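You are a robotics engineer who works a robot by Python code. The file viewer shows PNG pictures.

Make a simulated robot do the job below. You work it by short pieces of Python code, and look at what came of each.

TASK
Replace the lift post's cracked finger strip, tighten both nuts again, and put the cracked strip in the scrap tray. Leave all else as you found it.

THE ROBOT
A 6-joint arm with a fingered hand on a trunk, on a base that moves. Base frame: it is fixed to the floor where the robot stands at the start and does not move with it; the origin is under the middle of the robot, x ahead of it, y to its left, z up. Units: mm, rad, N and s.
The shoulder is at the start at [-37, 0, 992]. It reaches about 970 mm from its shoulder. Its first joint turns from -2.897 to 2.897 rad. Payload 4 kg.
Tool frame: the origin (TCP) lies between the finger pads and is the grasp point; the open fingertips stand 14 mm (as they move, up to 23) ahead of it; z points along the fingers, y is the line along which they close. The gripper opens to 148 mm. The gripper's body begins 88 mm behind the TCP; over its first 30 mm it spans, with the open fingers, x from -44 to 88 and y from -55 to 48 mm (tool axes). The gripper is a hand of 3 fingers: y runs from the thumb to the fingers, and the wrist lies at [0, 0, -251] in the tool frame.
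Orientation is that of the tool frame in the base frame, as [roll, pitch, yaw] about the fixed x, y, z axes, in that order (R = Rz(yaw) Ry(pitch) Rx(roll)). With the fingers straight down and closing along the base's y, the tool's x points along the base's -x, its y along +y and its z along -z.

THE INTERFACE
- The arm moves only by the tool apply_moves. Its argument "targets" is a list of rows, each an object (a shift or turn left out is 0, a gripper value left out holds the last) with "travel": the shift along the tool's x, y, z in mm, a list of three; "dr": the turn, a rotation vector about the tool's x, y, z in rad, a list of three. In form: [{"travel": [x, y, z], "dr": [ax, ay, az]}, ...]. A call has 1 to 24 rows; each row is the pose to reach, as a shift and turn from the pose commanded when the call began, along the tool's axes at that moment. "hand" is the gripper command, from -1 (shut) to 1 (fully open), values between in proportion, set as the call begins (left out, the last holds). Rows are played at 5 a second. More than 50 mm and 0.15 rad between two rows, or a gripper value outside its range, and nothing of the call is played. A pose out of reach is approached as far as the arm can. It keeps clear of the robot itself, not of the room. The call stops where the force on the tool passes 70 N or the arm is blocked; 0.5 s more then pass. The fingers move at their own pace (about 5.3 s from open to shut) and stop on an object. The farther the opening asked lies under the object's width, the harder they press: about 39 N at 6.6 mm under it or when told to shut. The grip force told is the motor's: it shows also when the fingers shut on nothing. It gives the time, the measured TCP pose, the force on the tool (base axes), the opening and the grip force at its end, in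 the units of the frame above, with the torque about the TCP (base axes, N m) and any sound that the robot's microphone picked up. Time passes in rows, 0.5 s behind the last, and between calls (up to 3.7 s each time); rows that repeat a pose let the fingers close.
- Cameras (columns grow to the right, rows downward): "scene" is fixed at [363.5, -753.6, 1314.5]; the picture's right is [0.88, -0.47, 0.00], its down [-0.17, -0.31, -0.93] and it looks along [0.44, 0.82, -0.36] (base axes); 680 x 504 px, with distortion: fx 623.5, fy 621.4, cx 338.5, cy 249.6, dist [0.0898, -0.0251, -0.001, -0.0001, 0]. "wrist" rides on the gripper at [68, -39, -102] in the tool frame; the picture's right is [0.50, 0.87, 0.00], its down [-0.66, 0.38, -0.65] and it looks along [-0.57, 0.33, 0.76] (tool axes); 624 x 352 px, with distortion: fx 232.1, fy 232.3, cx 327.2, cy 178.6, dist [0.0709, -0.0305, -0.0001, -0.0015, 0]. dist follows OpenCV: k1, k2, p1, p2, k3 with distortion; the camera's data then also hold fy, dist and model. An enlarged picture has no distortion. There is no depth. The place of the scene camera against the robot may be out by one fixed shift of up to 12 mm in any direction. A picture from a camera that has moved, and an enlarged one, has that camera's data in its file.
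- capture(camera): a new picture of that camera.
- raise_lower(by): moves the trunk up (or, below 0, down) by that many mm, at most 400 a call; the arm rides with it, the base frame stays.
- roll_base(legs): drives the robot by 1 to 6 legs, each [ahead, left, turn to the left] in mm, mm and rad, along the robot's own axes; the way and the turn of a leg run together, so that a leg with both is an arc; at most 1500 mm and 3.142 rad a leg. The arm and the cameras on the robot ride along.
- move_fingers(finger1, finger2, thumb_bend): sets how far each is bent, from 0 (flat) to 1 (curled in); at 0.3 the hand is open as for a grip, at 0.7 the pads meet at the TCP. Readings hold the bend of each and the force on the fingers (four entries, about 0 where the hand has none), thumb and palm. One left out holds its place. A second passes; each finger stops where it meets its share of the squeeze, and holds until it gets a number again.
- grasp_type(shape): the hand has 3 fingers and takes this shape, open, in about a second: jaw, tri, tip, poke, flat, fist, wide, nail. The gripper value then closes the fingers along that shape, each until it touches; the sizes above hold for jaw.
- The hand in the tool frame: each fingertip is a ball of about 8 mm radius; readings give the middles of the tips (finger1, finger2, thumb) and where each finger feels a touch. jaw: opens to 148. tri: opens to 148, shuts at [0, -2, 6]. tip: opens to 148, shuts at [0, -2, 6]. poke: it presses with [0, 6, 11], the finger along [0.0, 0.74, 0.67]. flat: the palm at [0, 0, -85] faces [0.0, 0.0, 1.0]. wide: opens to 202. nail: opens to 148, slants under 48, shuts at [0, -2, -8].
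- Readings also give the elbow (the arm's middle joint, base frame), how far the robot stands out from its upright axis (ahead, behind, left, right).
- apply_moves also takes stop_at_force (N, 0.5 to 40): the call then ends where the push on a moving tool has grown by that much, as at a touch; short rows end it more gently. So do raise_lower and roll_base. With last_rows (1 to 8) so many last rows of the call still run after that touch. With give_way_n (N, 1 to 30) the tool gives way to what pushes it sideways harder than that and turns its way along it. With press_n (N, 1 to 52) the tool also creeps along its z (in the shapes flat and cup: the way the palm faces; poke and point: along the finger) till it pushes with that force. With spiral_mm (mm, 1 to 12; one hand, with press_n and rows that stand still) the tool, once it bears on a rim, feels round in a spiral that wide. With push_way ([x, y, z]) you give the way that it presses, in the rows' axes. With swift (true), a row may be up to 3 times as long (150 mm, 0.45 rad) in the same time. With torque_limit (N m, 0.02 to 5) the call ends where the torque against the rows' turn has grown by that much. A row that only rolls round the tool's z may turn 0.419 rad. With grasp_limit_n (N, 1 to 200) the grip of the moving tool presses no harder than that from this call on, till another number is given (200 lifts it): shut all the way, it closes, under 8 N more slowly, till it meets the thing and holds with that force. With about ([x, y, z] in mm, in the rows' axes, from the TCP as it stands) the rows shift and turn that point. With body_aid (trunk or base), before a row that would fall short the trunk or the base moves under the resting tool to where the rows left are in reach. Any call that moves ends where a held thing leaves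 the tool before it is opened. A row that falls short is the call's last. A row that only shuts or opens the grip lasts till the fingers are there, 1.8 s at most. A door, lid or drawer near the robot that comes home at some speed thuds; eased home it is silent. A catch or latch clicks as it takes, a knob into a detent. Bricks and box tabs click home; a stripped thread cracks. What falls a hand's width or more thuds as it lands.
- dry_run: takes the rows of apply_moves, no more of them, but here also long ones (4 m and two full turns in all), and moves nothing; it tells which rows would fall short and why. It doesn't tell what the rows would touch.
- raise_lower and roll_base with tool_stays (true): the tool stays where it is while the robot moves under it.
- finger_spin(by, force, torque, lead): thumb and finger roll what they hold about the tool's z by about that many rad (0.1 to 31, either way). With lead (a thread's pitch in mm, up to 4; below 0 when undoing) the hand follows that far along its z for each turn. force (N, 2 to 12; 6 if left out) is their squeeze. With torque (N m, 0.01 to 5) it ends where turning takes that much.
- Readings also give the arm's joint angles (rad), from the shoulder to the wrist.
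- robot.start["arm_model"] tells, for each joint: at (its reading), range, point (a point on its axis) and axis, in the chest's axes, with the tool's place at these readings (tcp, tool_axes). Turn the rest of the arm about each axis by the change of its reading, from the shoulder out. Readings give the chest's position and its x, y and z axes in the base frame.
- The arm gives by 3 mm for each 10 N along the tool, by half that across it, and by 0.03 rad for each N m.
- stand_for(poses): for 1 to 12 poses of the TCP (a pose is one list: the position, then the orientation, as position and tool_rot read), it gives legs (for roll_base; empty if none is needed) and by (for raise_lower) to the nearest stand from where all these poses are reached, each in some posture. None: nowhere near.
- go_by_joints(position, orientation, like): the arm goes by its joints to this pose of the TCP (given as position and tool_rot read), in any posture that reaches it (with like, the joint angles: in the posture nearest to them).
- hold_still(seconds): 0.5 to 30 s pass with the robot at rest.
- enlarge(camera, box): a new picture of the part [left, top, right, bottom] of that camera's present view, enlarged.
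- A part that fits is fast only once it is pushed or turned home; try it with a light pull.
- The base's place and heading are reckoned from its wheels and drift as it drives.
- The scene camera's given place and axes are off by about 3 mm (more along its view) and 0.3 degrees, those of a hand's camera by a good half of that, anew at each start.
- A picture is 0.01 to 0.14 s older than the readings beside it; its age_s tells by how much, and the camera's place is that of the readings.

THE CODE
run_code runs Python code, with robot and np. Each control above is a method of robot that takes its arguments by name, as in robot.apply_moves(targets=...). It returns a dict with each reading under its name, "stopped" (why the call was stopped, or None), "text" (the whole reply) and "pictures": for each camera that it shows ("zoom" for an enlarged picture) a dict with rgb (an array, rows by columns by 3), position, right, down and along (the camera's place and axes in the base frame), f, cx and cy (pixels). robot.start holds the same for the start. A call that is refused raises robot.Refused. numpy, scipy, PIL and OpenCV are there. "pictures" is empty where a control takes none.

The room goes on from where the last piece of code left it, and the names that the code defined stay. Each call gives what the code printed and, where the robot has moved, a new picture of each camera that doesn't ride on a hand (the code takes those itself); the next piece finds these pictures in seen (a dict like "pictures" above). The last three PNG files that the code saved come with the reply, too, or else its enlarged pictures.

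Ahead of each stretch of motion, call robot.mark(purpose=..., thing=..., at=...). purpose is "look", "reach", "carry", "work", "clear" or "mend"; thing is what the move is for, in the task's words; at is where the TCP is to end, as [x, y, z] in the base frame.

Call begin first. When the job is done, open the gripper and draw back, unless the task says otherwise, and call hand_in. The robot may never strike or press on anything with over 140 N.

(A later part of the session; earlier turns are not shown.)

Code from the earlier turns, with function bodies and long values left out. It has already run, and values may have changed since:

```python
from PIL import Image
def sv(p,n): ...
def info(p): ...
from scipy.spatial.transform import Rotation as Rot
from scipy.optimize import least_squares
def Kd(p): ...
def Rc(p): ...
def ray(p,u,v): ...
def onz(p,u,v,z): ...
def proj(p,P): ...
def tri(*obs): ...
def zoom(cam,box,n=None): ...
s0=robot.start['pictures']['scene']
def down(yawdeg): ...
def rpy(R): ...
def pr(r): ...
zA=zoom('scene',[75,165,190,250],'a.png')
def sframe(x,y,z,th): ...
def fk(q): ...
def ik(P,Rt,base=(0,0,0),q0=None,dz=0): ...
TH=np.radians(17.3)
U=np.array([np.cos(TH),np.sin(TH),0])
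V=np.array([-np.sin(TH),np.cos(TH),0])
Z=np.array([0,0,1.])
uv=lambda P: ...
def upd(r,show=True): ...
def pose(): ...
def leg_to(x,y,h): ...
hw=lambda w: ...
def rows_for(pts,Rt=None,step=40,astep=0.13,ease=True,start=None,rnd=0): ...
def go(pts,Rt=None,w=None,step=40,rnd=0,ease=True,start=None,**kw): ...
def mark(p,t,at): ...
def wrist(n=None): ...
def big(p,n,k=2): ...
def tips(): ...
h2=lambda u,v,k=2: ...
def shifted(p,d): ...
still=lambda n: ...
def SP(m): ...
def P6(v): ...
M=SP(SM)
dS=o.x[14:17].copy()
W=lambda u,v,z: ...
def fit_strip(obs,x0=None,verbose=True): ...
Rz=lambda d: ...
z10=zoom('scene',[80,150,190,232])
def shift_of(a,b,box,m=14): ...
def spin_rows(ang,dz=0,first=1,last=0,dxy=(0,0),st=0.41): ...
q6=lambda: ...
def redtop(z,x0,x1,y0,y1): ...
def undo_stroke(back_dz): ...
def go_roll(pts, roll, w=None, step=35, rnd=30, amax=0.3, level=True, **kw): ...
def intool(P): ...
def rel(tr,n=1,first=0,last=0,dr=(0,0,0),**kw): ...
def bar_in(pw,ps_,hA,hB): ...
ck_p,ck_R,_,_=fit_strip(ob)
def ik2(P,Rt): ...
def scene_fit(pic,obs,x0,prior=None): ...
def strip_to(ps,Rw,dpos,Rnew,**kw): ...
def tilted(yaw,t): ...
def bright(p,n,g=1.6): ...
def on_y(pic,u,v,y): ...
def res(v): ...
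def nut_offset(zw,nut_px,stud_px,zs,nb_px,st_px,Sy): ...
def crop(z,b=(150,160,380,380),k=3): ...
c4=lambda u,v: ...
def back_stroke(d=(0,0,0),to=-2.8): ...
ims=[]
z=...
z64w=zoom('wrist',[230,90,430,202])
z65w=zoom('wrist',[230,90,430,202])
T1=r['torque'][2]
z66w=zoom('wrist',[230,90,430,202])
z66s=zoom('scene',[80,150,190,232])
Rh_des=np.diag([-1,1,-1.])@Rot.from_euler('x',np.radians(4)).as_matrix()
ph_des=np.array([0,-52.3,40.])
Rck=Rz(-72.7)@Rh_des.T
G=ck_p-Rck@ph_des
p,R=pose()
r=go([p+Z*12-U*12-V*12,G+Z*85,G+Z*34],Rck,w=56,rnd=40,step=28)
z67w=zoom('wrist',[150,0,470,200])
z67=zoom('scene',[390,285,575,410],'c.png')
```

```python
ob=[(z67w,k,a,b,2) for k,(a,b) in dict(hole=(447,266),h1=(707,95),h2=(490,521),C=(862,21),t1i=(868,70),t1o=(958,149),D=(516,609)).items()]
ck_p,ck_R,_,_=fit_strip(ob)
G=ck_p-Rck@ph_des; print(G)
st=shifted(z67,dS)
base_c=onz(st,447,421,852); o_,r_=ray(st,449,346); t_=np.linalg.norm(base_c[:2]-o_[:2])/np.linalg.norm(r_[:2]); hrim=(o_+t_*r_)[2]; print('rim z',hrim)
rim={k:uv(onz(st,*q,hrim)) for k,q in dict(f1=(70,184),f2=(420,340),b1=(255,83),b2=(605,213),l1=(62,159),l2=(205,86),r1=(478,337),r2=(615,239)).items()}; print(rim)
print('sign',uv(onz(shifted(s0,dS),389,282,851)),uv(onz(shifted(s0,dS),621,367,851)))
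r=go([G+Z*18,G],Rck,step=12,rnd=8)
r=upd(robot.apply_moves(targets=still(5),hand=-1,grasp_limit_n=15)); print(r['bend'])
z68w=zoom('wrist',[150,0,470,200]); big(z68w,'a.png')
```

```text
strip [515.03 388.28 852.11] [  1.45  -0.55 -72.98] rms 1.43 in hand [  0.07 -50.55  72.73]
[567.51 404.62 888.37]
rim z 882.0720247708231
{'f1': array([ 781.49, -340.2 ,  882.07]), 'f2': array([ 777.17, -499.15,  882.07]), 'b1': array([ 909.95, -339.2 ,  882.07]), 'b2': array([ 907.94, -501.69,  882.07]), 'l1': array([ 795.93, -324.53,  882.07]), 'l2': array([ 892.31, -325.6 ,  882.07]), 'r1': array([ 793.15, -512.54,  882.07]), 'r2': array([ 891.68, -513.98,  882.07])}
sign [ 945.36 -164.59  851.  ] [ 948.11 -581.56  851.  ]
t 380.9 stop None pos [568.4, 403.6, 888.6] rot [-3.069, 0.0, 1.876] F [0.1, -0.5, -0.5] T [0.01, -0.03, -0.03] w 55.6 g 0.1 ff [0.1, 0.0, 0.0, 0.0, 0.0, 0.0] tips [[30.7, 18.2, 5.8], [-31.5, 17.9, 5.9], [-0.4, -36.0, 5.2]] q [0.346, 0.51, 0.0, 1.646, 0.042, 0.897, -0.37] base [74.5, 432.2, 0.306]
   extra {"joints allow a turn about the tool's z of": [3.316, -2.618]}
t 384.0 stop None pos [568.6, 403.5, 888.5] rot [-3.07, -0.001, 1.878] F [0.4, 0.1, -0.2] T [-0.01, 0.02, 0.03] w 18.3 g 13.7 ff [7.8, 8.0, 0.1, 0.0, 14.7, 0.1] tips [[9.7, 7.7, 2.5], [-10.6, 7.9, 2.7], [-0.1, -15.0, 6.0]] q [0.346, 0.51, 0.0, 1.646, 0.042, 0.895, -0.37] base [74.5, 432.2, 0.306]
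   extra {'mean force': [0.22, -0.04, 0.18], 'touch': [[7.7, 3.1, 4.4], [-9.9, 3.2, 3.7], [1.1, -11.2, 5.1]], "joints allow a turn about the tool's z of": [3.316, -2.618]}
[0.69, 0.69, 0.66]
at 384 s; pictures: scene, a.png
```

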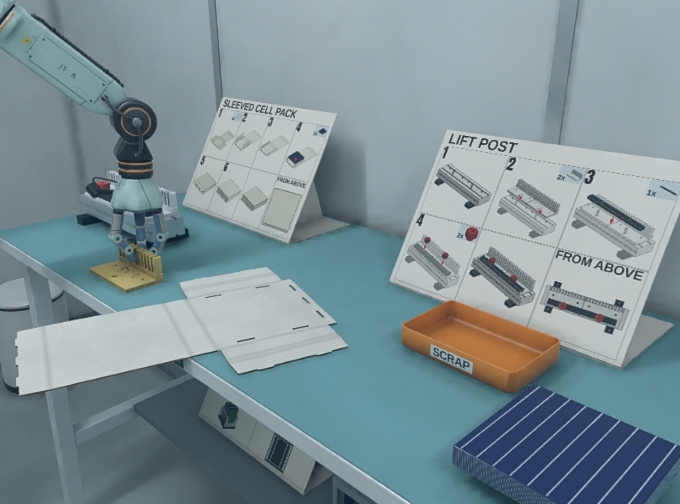

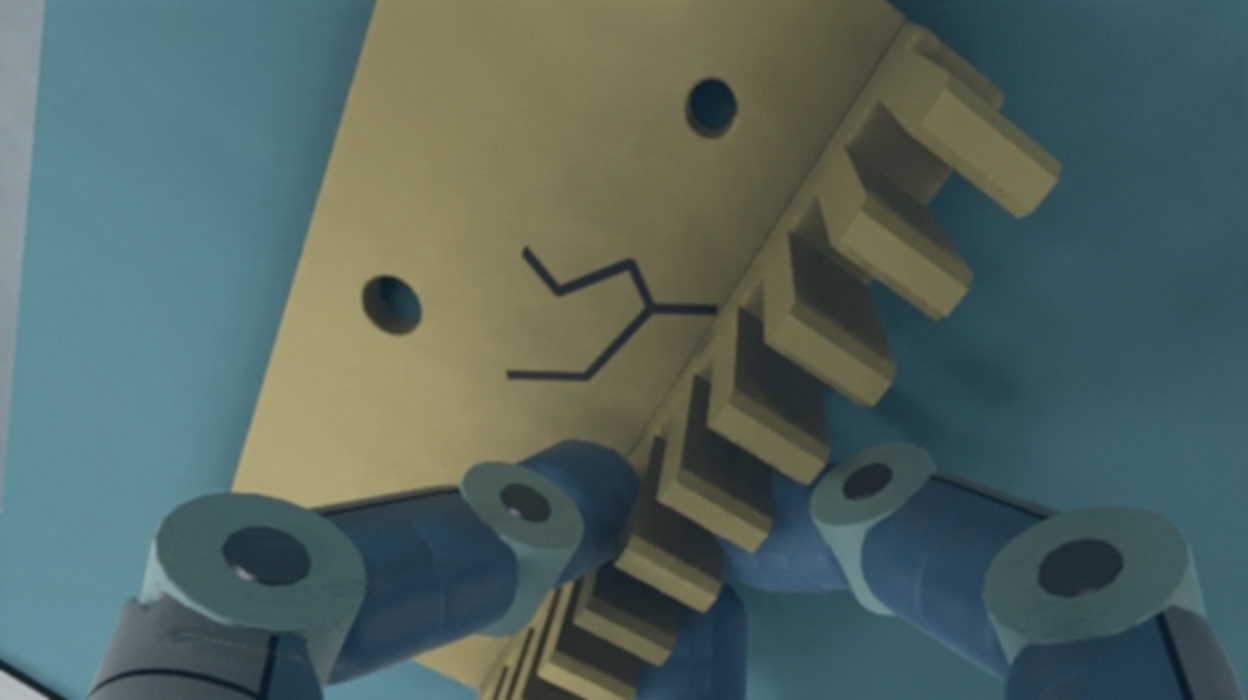

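```python
mark('carry','cracked finger strip',W(803,-419,890))
p,R=pose()
r=go([p+Z*70,W(690,195,978)],step=22,rnd=30)
z69w=zoom('wrist',[150,0,470,200])
if not r['stopped'] and r['grasp_force']>10 and min(r['finger forces'][0:2])>4:
    B=W(150,-250,0)
    r=upd(robot.roll_base(legs=[leg_to(B[0],B[1],TH)])); print(uv(pose()[0]))
w70=wrist('a.png'); z70w=zoom('wrist',[150,0,470,200]); big(z70w,'b.png'); z70=zoom('scene',[300,270,570,470],'c.png')
```

```text
t 385.6 stop None pos [599.9, 392.8, 980.0] rot [-3.07, -0.001, 1.876] F [1.1, -0.3, -1.7] T [-0.01, -0.03, -0.01] w 17.4 g 14.8 ff [10.2, 9.2, 0.1, 0.0, 19.4, 0.0] tips [[9.7, 6.9, 3.1], [-10.8, 6.4, 2.3], [-0.5, -17.6, 5.7]] q [0.375, 0.469, 0.0, 1.424, 0.038, 1.159, -0.389] base [74.5, 432.2, 0.306]
   extra {'touch': [[8.9, 2.6, 4.4], [-10.4, 1.5, 6.5], [-0.3, -12.9, 5.6]], "joints allow a turn about the tool's z of": [3.316, -2.618]}
t 391.7 stop None pos [739.4, -226.4, 980.1] rot [-3.07, -0.001, 1.876] F [0.2, -0.5, -1.7] T [0.0, -0.06, -0.03] w 17.5 g 15.5 ff [10.2, 10.1, 0.0, 0.0, 20.7, 0.1] tips [[9.7, 6.9, 3.1], [-10.8, 6.4, 2.3], [-0.1, -15.8, 5.5]] q [0.375, 0.468, 0.0, 1.428, 0.038, 1.157, -0.389] base [218.3, -181.2, 0.307]
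   extra {'touch': [[9.3, 2.4, 4.1], [-9.6, 0.3, 5.0], [-0.2, -12.0, 6.2]]}
[ 638.62 -436.04  980.1 ]
at 392 s; pictures: scene, a.png, b.png, c.png
```

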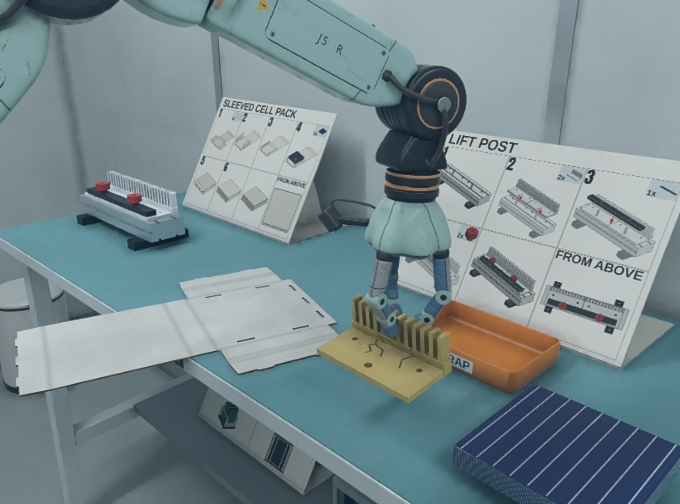

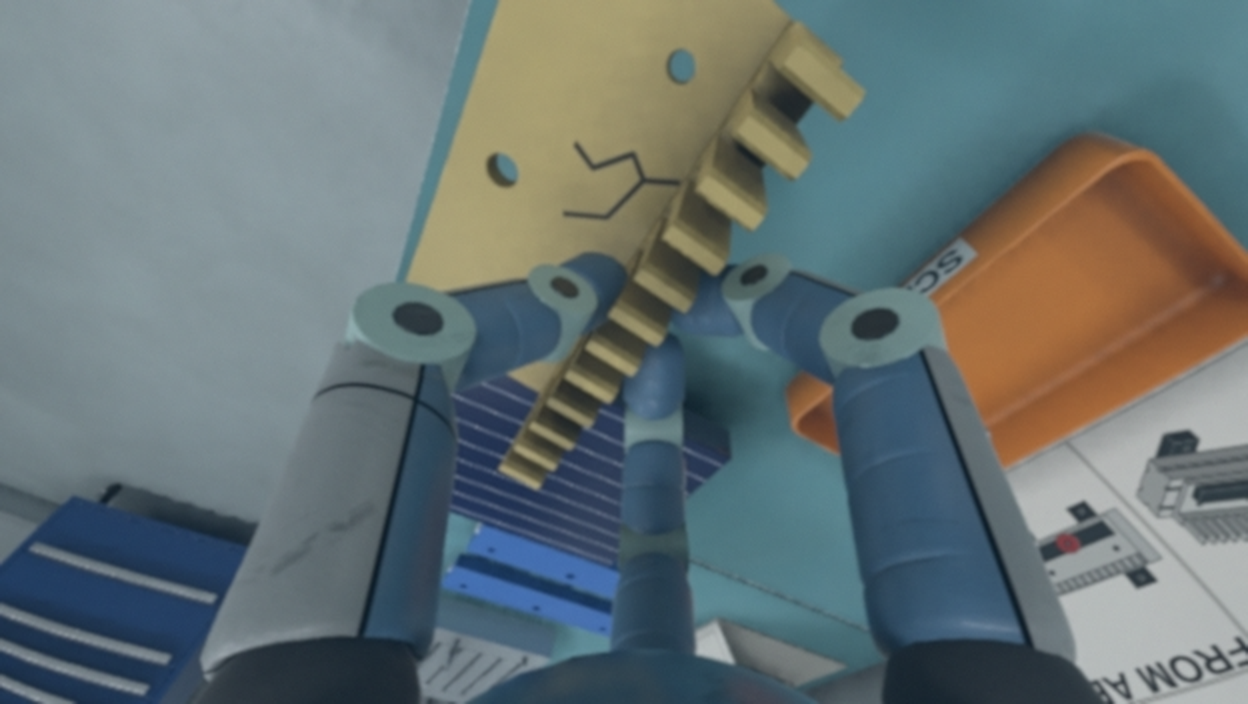

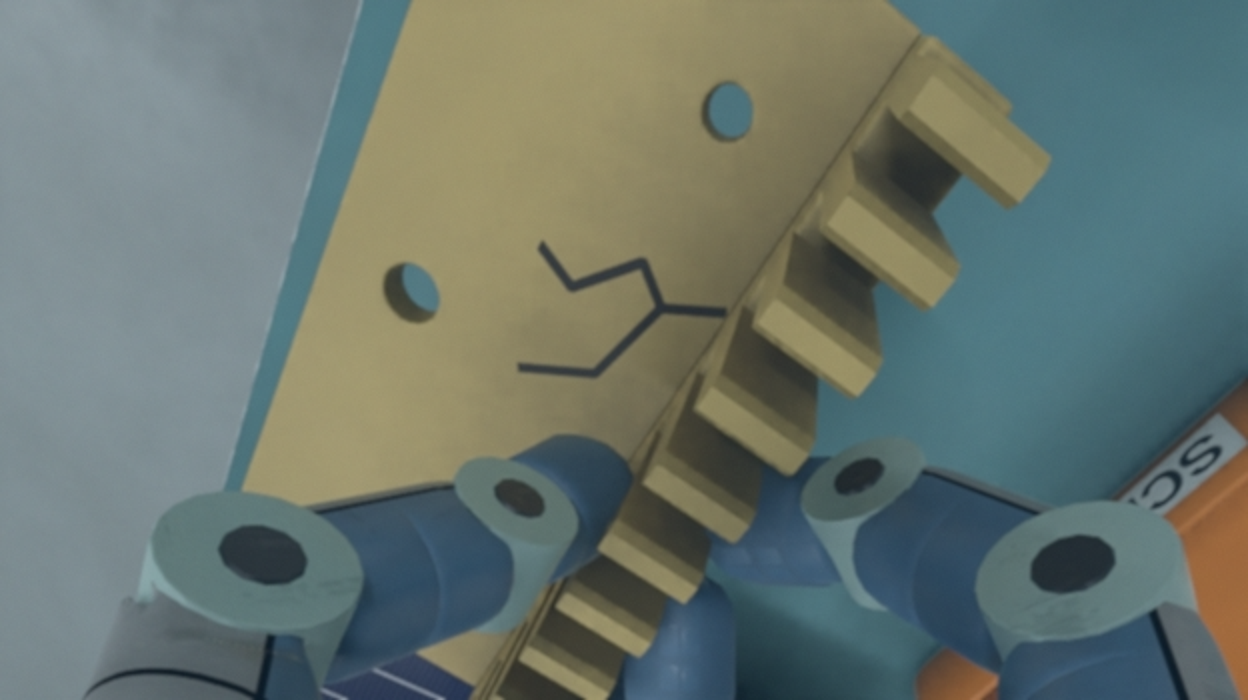

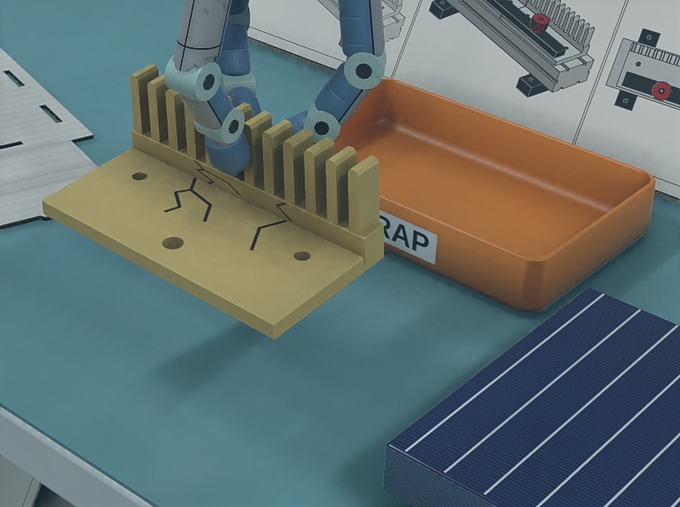

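```python
ob=[(z70w,k,a,b,2) for k,(a,b) in dict(hole=(412,293),h1=(728,112),C=(921,36),t1i=(916,96),t1o=(1035,187),D=(472,690)).items()]+[(w70,k,a,b,2) for k,(a,b) in dict(t12i=(500,467),t12o=(538,487)).items()]
ps,Rw,ph,Rh=fit_strip(ob)
obs=dict(hole=(173,243),h1=(139,176),h2=(302,256),A=(42,200),B=(273,324),Bb=(273,339),D=(364,259),br=(383,257))
o=least_squares(lambda d:np.concatenate([proj(shifted(z70,d),ps+Rw@M[k])[0]-q for k,q in obs.items()]+[0.2*(d-dS)]),dS); dT=o.x; print(dT,o.fun.std())
TC=W(844,-419,0)+np.r_[(dT-dS)[:2],0]; print('tray centre',uv(TC))
print('rim by wrist',[uv(onz(w70,*h2(*q),882)) for q in [(1000,258),(1100,175),(1175,175),(1240,240),(1030,455),(1230,343),(815,442)]])
p,R=pose()
Rt=Rz(-73-178)@Rh.T; hole=TC+U*18+Z*854; Pt=hole-Rt@ph; print(uv(Pt))
# build rows with the turn about the vertical taken clockwise
n=24; t=np.arange(1,n+1)/n; f=0.8*t+0.2*(3*t*t-2*t**3)
yaw0=np.degrees(Rot.from_matrix(Rw).as_euler('xyz')[2]); lev=Rot.from_matrix(Rz(yaw0)@Rw.T).as_rotvec()
goal=Pt+Z*50; rows=[]
for a in f:
    Ri=Rz((-251-yaw0)*a)@Rot.from_rotvec(lev*a).as_matrix()@R
    Pi=p+(goal-p)*np.array([a,a,a**3])
    rows.append({'travel':list(map(float,R.T@(Pi-p))),'dr':list(map(float,Rot.from_matrix(R.T@Ri).as_rotvec()))})
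print(rows[-1]); print(robot.dry_run(targets=rows)['text'])
```

```text
strip [ 687.77 -240.18  937.85] [  6.46  -0.34 -75.28] rms 1.08 in hand [  2.33 -50.22  45.97]
[  7.03 -10.44   2.19] 1.0147890169886924
tray centre [ 842.46 -417.65    0.  ]
rim by wrist [array([ 779.77, -382.94,  882.  ]), array([ 779.74, -341.38,  882.  ]), array([ 803.37, -326.91,  882.  ]), array([ 853.76, -327.06,  882.  ]), array([ 908.41, -456.84,  882.  ]), array([ 908.72, -355.75,  882.  ]), array([ 798.6 , -519.54,  882.  ])]
[ 802.64 -419.33  889.97]
{'travel': [16.13502286200969, 166.5204838608797, 28.3036931963631], 'dr': [-0.01405365383834635, 0.3914468722479431, 3.0422085522260147]}
every row is in reach
fingertips at the last pose, as now bent (base frame): [[890.0, -174.0, 935.0], [883.0, -154.0, 935.0], [907.0, -156.0, 937.0]]
at 392 s; pictures: scene
```

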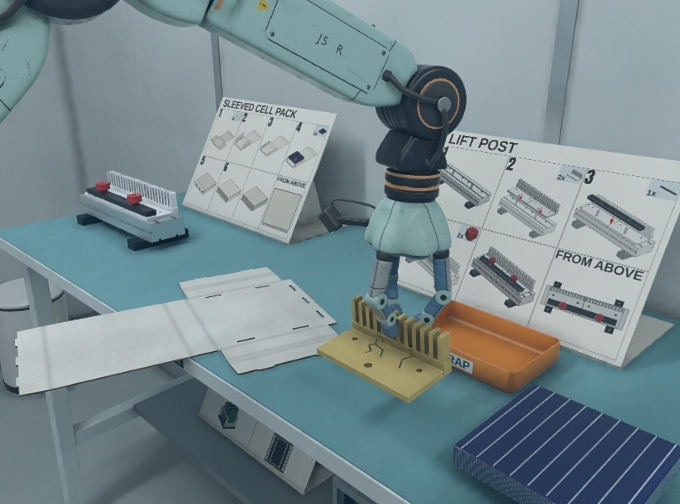

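```python
Pt=Pt+U*13-V*1.5; goal=Pt+Z*45; rows=[]
for a in f:
    Ri=Rz((-251-yaw0)*a)@Rot.from_rotvec(lev*a).as_matrix()@R
    Pi=p+(goal-p)*np.array([a,a,a**3])
    rows.append({'travel':list(map(float,R.T@(Pi-p))),'dr':list(map(float,Rot.from_matrix(R.T@Ri).as_rotvec()))})
d=robot.dry_run(targets=rows)['text']; print(d)
mark('carry','cracked finger strip',Pt)
if d.startswith('every'):
    r=upd(robot.apply_moves(targets=rows)); print(uv(pose()[0]))
w71=wrist('a.png'); z71=zoom('scene',[380,240,600,410],'c.png')
```

```text
every row is in reach
fingertips at the last pose, as now bent (base frame): [[902.0, -172.0, 930.0], [896.0, -152.0, 930.0], [920.0, -154.0, 932.0]]
t 396.8 stop None pos [905.4, -159.9, 934.2] rot [-2.958, -0.012, -1.192] F [-0.2, 0.2, -2.1] T [0.0, 0.04, 0.02] w 17.5 g 15.7 ff [10.3, 9.7, 0.0, 0.0, 20.6, 0.0] tips [[9.7, 6.9, 3.1], [-10.8, 6.4, 2.3], [-0.1, -15.8, 5.5]] q [0.288, 0.84, 0.0, 0.864, 0.112, 1.103, 2.745] base [218.3, -181.3, 0.307]
   extra {'touch': [[9.4, 2.7, 3.6], [-9.7, 0.3, 4.4], [0.1, -12.3, 5.5]], "joints allow a turn about the tool's z of": [0.175, -5.76]}
[ 816.89 -421.91  934.2 ]
at 397 s; pictures: scene, a.png, c.png
```

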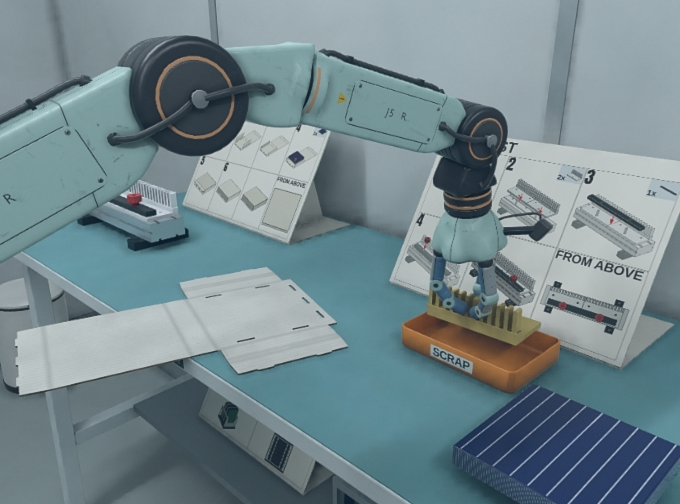

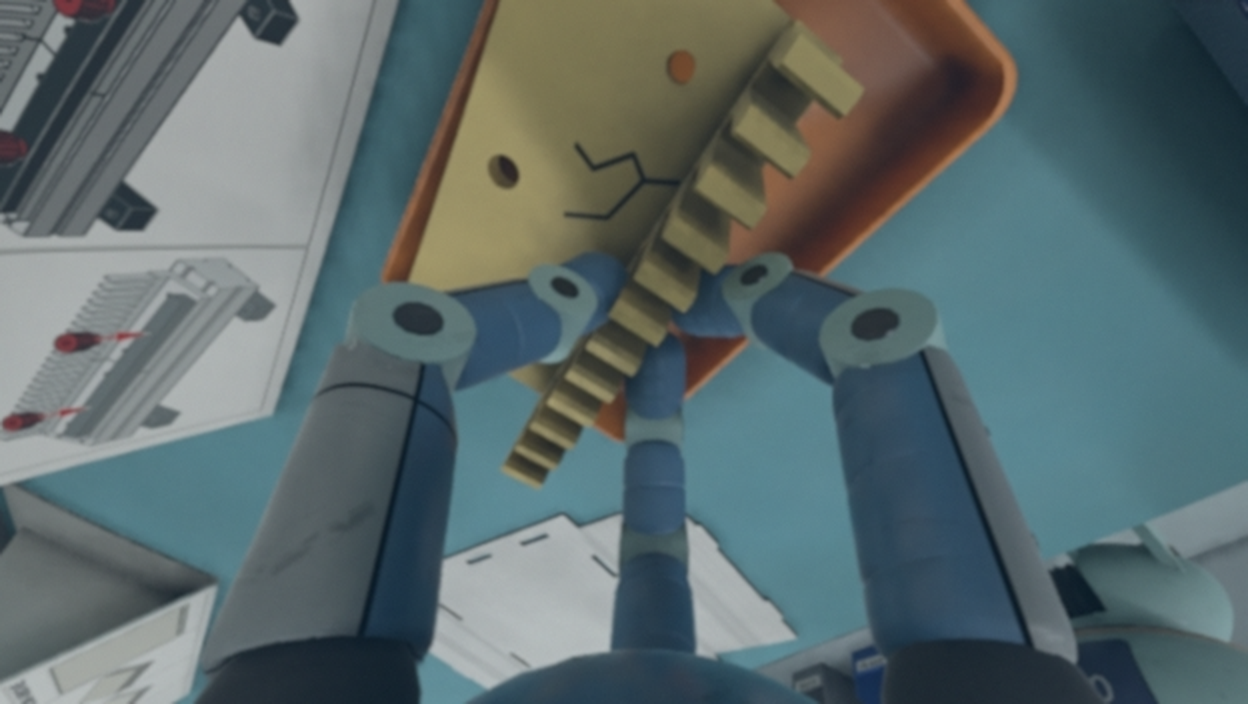

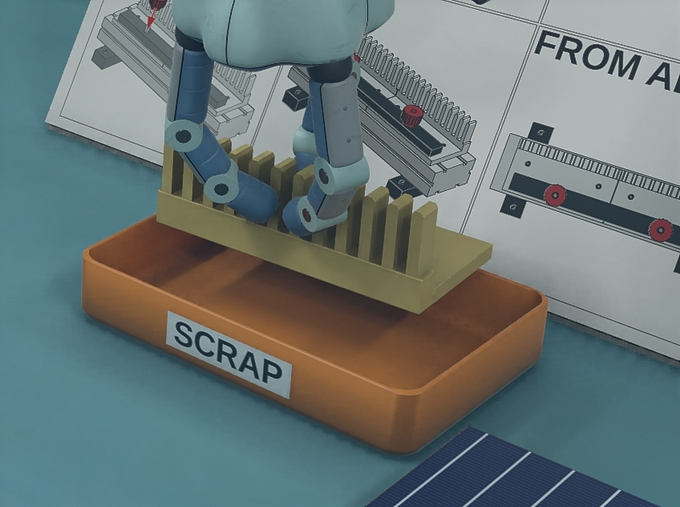

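```python
p,R=pose(); cs={k:uv(p+R@(ph+Rh@M[k])) for k in('Ab','Bb','bl','br')}; print(cs)
rimw=[uv(onz(w71,*h2(*q),882)) for q in [(486,0),(386,275),(985,135),(830,272),(970,10)]]; print(rimw)
ok=max(c[0] for c in cs.values())<min(rimw[0][0],rimw[1][0])-10 and min(c[0] for c in cs.values())>rimw[2][0]+15 and min(c[1] for c in cs.values())>rimw[4][1]+10
print(ok)
if ok:
    r=go([p-Z*52-U*1.5],step=4.5,ease=False,stop_at_force=3)
w72=wrist('a.png'); z72=zoom('scene',[380,240,600,410],'c.png')
```

```text
{'Ab': array([ 891.45, -490.67,  898.18]), 'Bb': array([ 887.25, -348.92,  898.22]), 'bl': array([ 817.95, -492.85,  898.21]), 'br': array([ 813.75, -351.09,  898.25])}
[array([ 902.46, -447.39,  882.  ]), array([ 903.44, -339.09,  882.  ]), array([ 768.31, -503.47,  882.  ]), array([ 769.88, -449.46,  882.  ]), array([ 796.07, -518.39,  882.  ])]
True
t 399.6 stop stopped in row 12: the force on the tool changed by as much as was asked; the commanded pose now lies on the row's line, as far along as the tool got pos [902.8, -160.7, 892.1] rot [-2.957, -0.013, -1.19] F [0.4, 0.2, -1.4] T [0.0, 0.04, -0.01] w 17.7 g 14.6 ff [10.4, 10.0, 0.1, 0.0, 21.3, 0.0] tips [[9.7, 6.9, 3.1], [-10.8, 6.4, 2.3], [-0.1, -15.8, 5.5]] q [0.284, 0.871, 0.0, 0.925, 0.117, 1.007, 2.733] base [218.3, -181.4, 0.307]
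   extra {'touch': [[10.0, 2.2, 4.3], [-10.0, 0.9, 4.0], [0.3, -11.3, 5.1]], "joints allow a turn about the tool's z of": [0.175, -5.76], 'stopped in row 12': "the force on the tool changed by as much as was asked; the commanded pose now lies on the row's line, as far along as the tool got"}
at 400 s; pictures: scene, a.png, c.png
```

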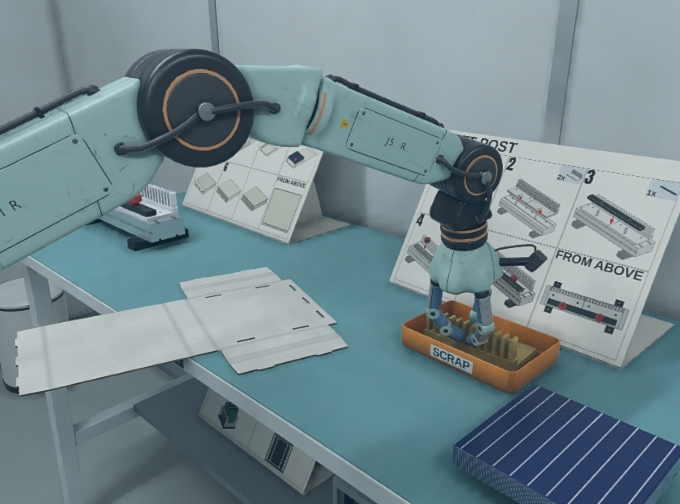

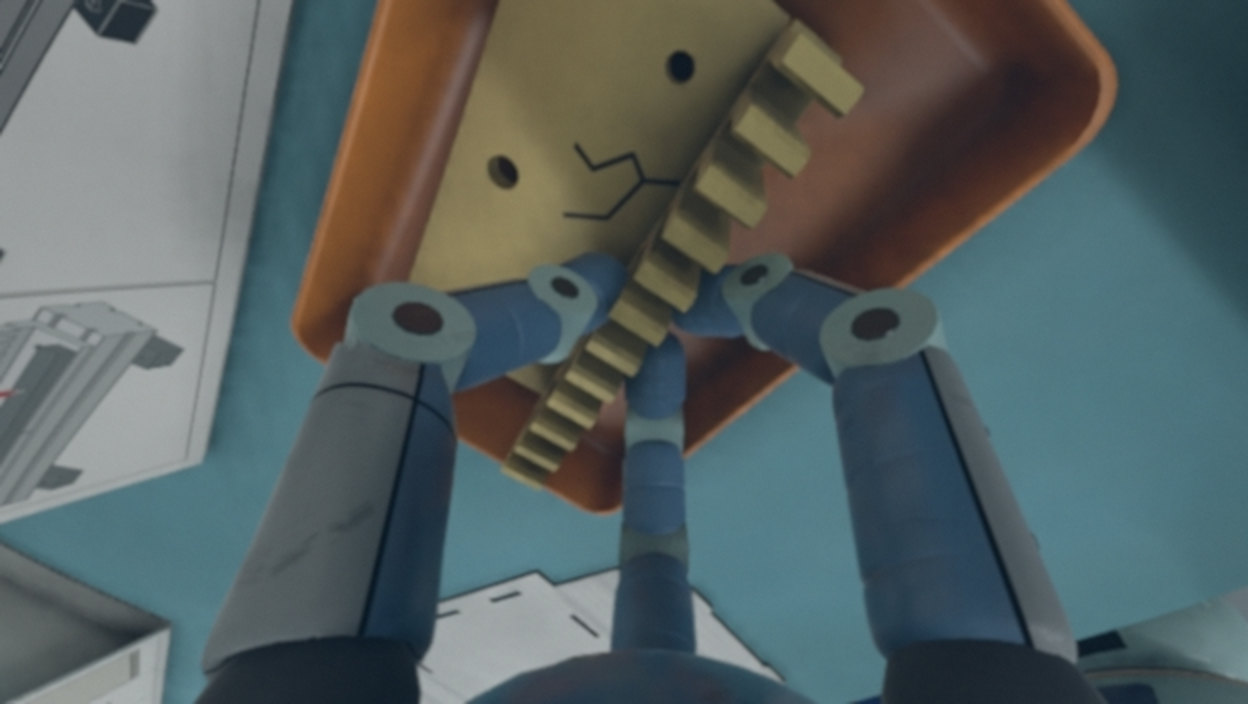

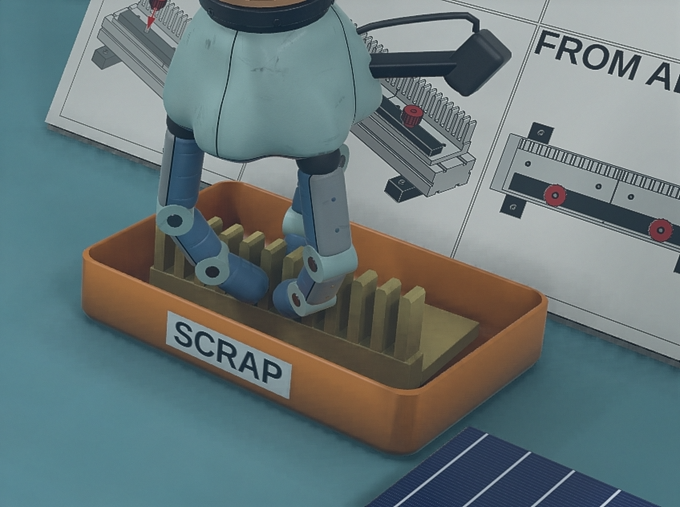

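```python
p,R=pose(); E=W(640,-400,1070)
mark('clear','cracked finger strip',E)
rows=still(1)+rows_for([p+Z*60],step=20)
r=upd(robot.apply_moves(targets=rows,hand=hw(48)))
p,R=pose()
r=go([p+Z*50-U*20,E],w=148,rnd=40,step=16)
fa=zoom('scene',[75,165,190,250]); fb=zoom('scene',[390,285,575,410]); fs=robot.capture(camera='scene')['pictures']['scene']
Image.fromarray(np.hstack([zA['rgb'],fa['rgb']])).save('a.png'); Image.fromarray(np.hstack([z67['rgb'],fb['rgb']])).save('b.png')
Image.fromarray(np.clip(np.abs(fs['rgb'].astype(int)-s0['rgb'].astype(int))*3,0,255).astype('uint8')).save('c.png')
for n,b in dict(near_nut=(308,170,388,225),far_nut=(126,100,204,150),ext_near=(440,350,650,465),far_foot=(16,285,120,365),bar=(400,262,480,315)).items(): print(n,shift_of(zA,fa,b,6))
print('tray',shift_of(z67,fb,(140,240,320,360),8))
```

```text
t 401.9 stop None pos [904.3, -161.0, 953.7] rot [-2.955, -0.013, -1.19] F [-0.2, 0.1, 0.3] T [-0.01, 0.04, -0.04] w 48.5 g 0.1 ff [0.0, 0.0, 0.0, 0.0, 0.1, 0.1] tips [[28.1, 16.7, 6.2], [-27.7, 16.6, 5.6], [0.3, -33.7, 5.8]] q [0.29, 0.82, 0.0, 0.848, 0.11, 1.134, 2.745] base [218.3, -181.4, 0.307]
   extra {"joints allow a turn about the tool's z of": [0.175, -5.76]}
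t 405.9 stop None pos [729.7, -189.5, 1067.7] rot [-2.955, -0.013, -1.19] F [0.9, 0.8, -0.8] T [0.03, 0.03, 0.04] w 146.4 g 0.1 ff [0.1, 0.0, 0.0, 0.1, 0.1, 0.0] tips [[70.1, 40.9, 6.4], [-71.0, 41.3, 5.3], [-0.3, -81.9, 5.1]] q [0.358, 0.201, 0.0, 1.606, 0.147, 1.005, 2.649] base [218.3, -181.4, 0.307]
   extra {"joints allow a turn about the tool's z of": [0.349, -5.585]}
near_nut (array([-0.75,  0.25]), 0.9)
far_nut (array([0.  , 0.25]), 0.95)
ext_near (array([0., 0.]), 1.0)
far_foot (array([0., 0.]), 1.0)
bar (array([3.25, 0.  ]), 0.93)
tray (array([-0.25,  0.  ]), 0.93)
at 406 s; pictures: scene, a.png, b.png, c.png
```

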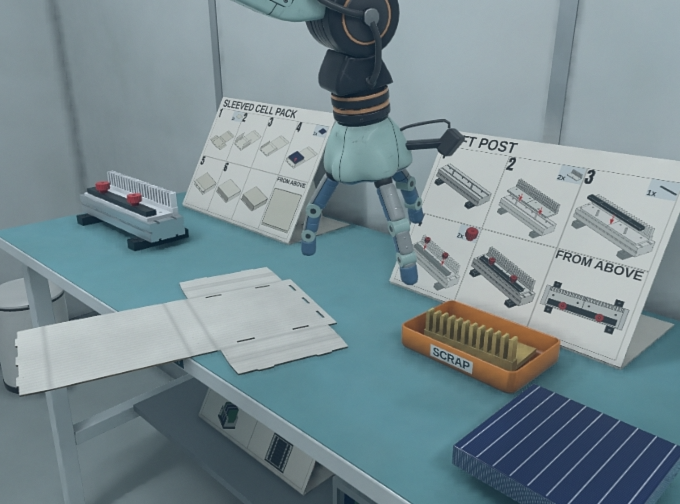

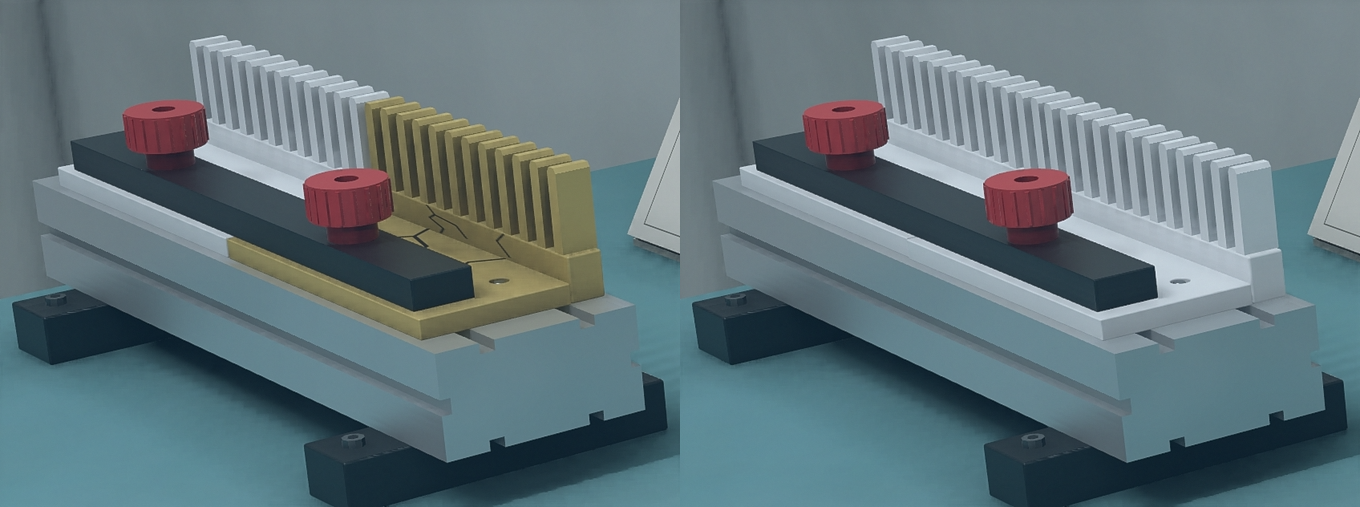

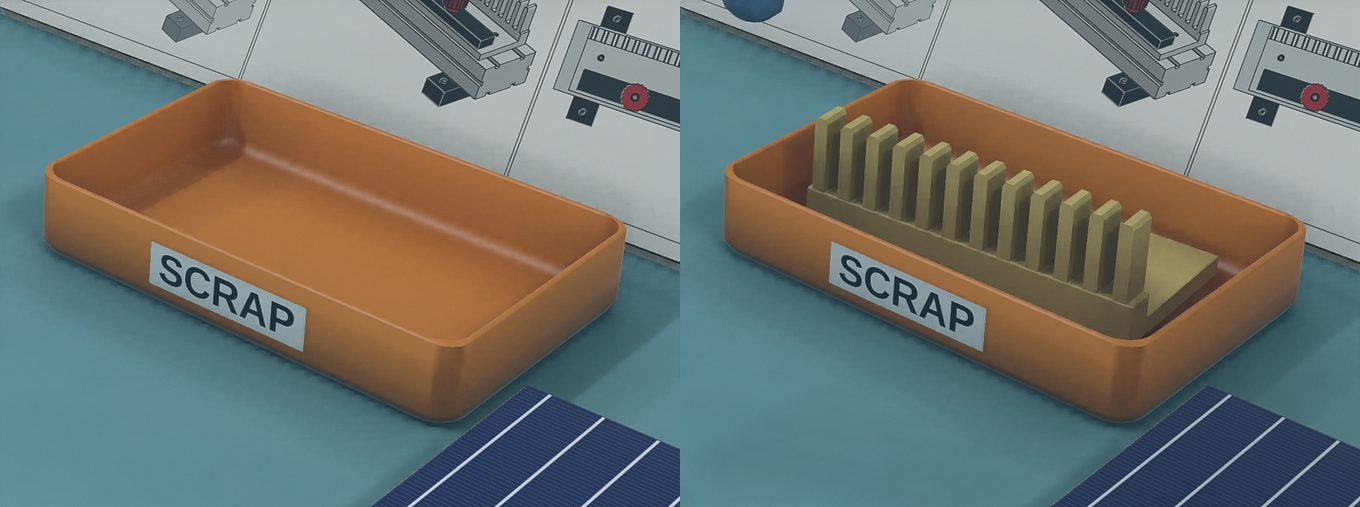

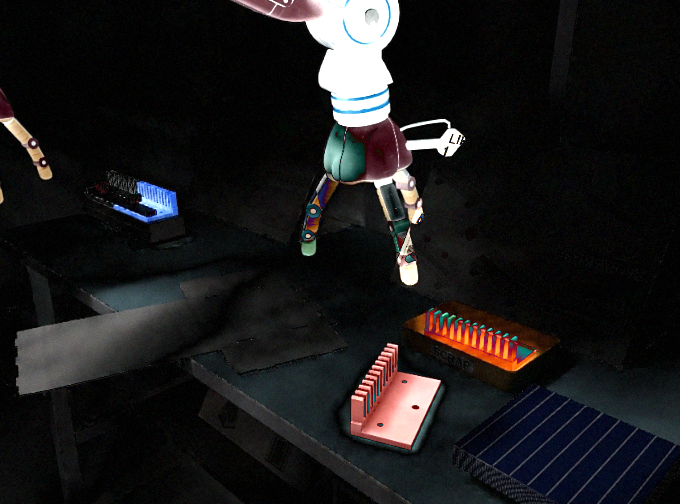

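Request:
hand_in()

```text
Handed in.
```

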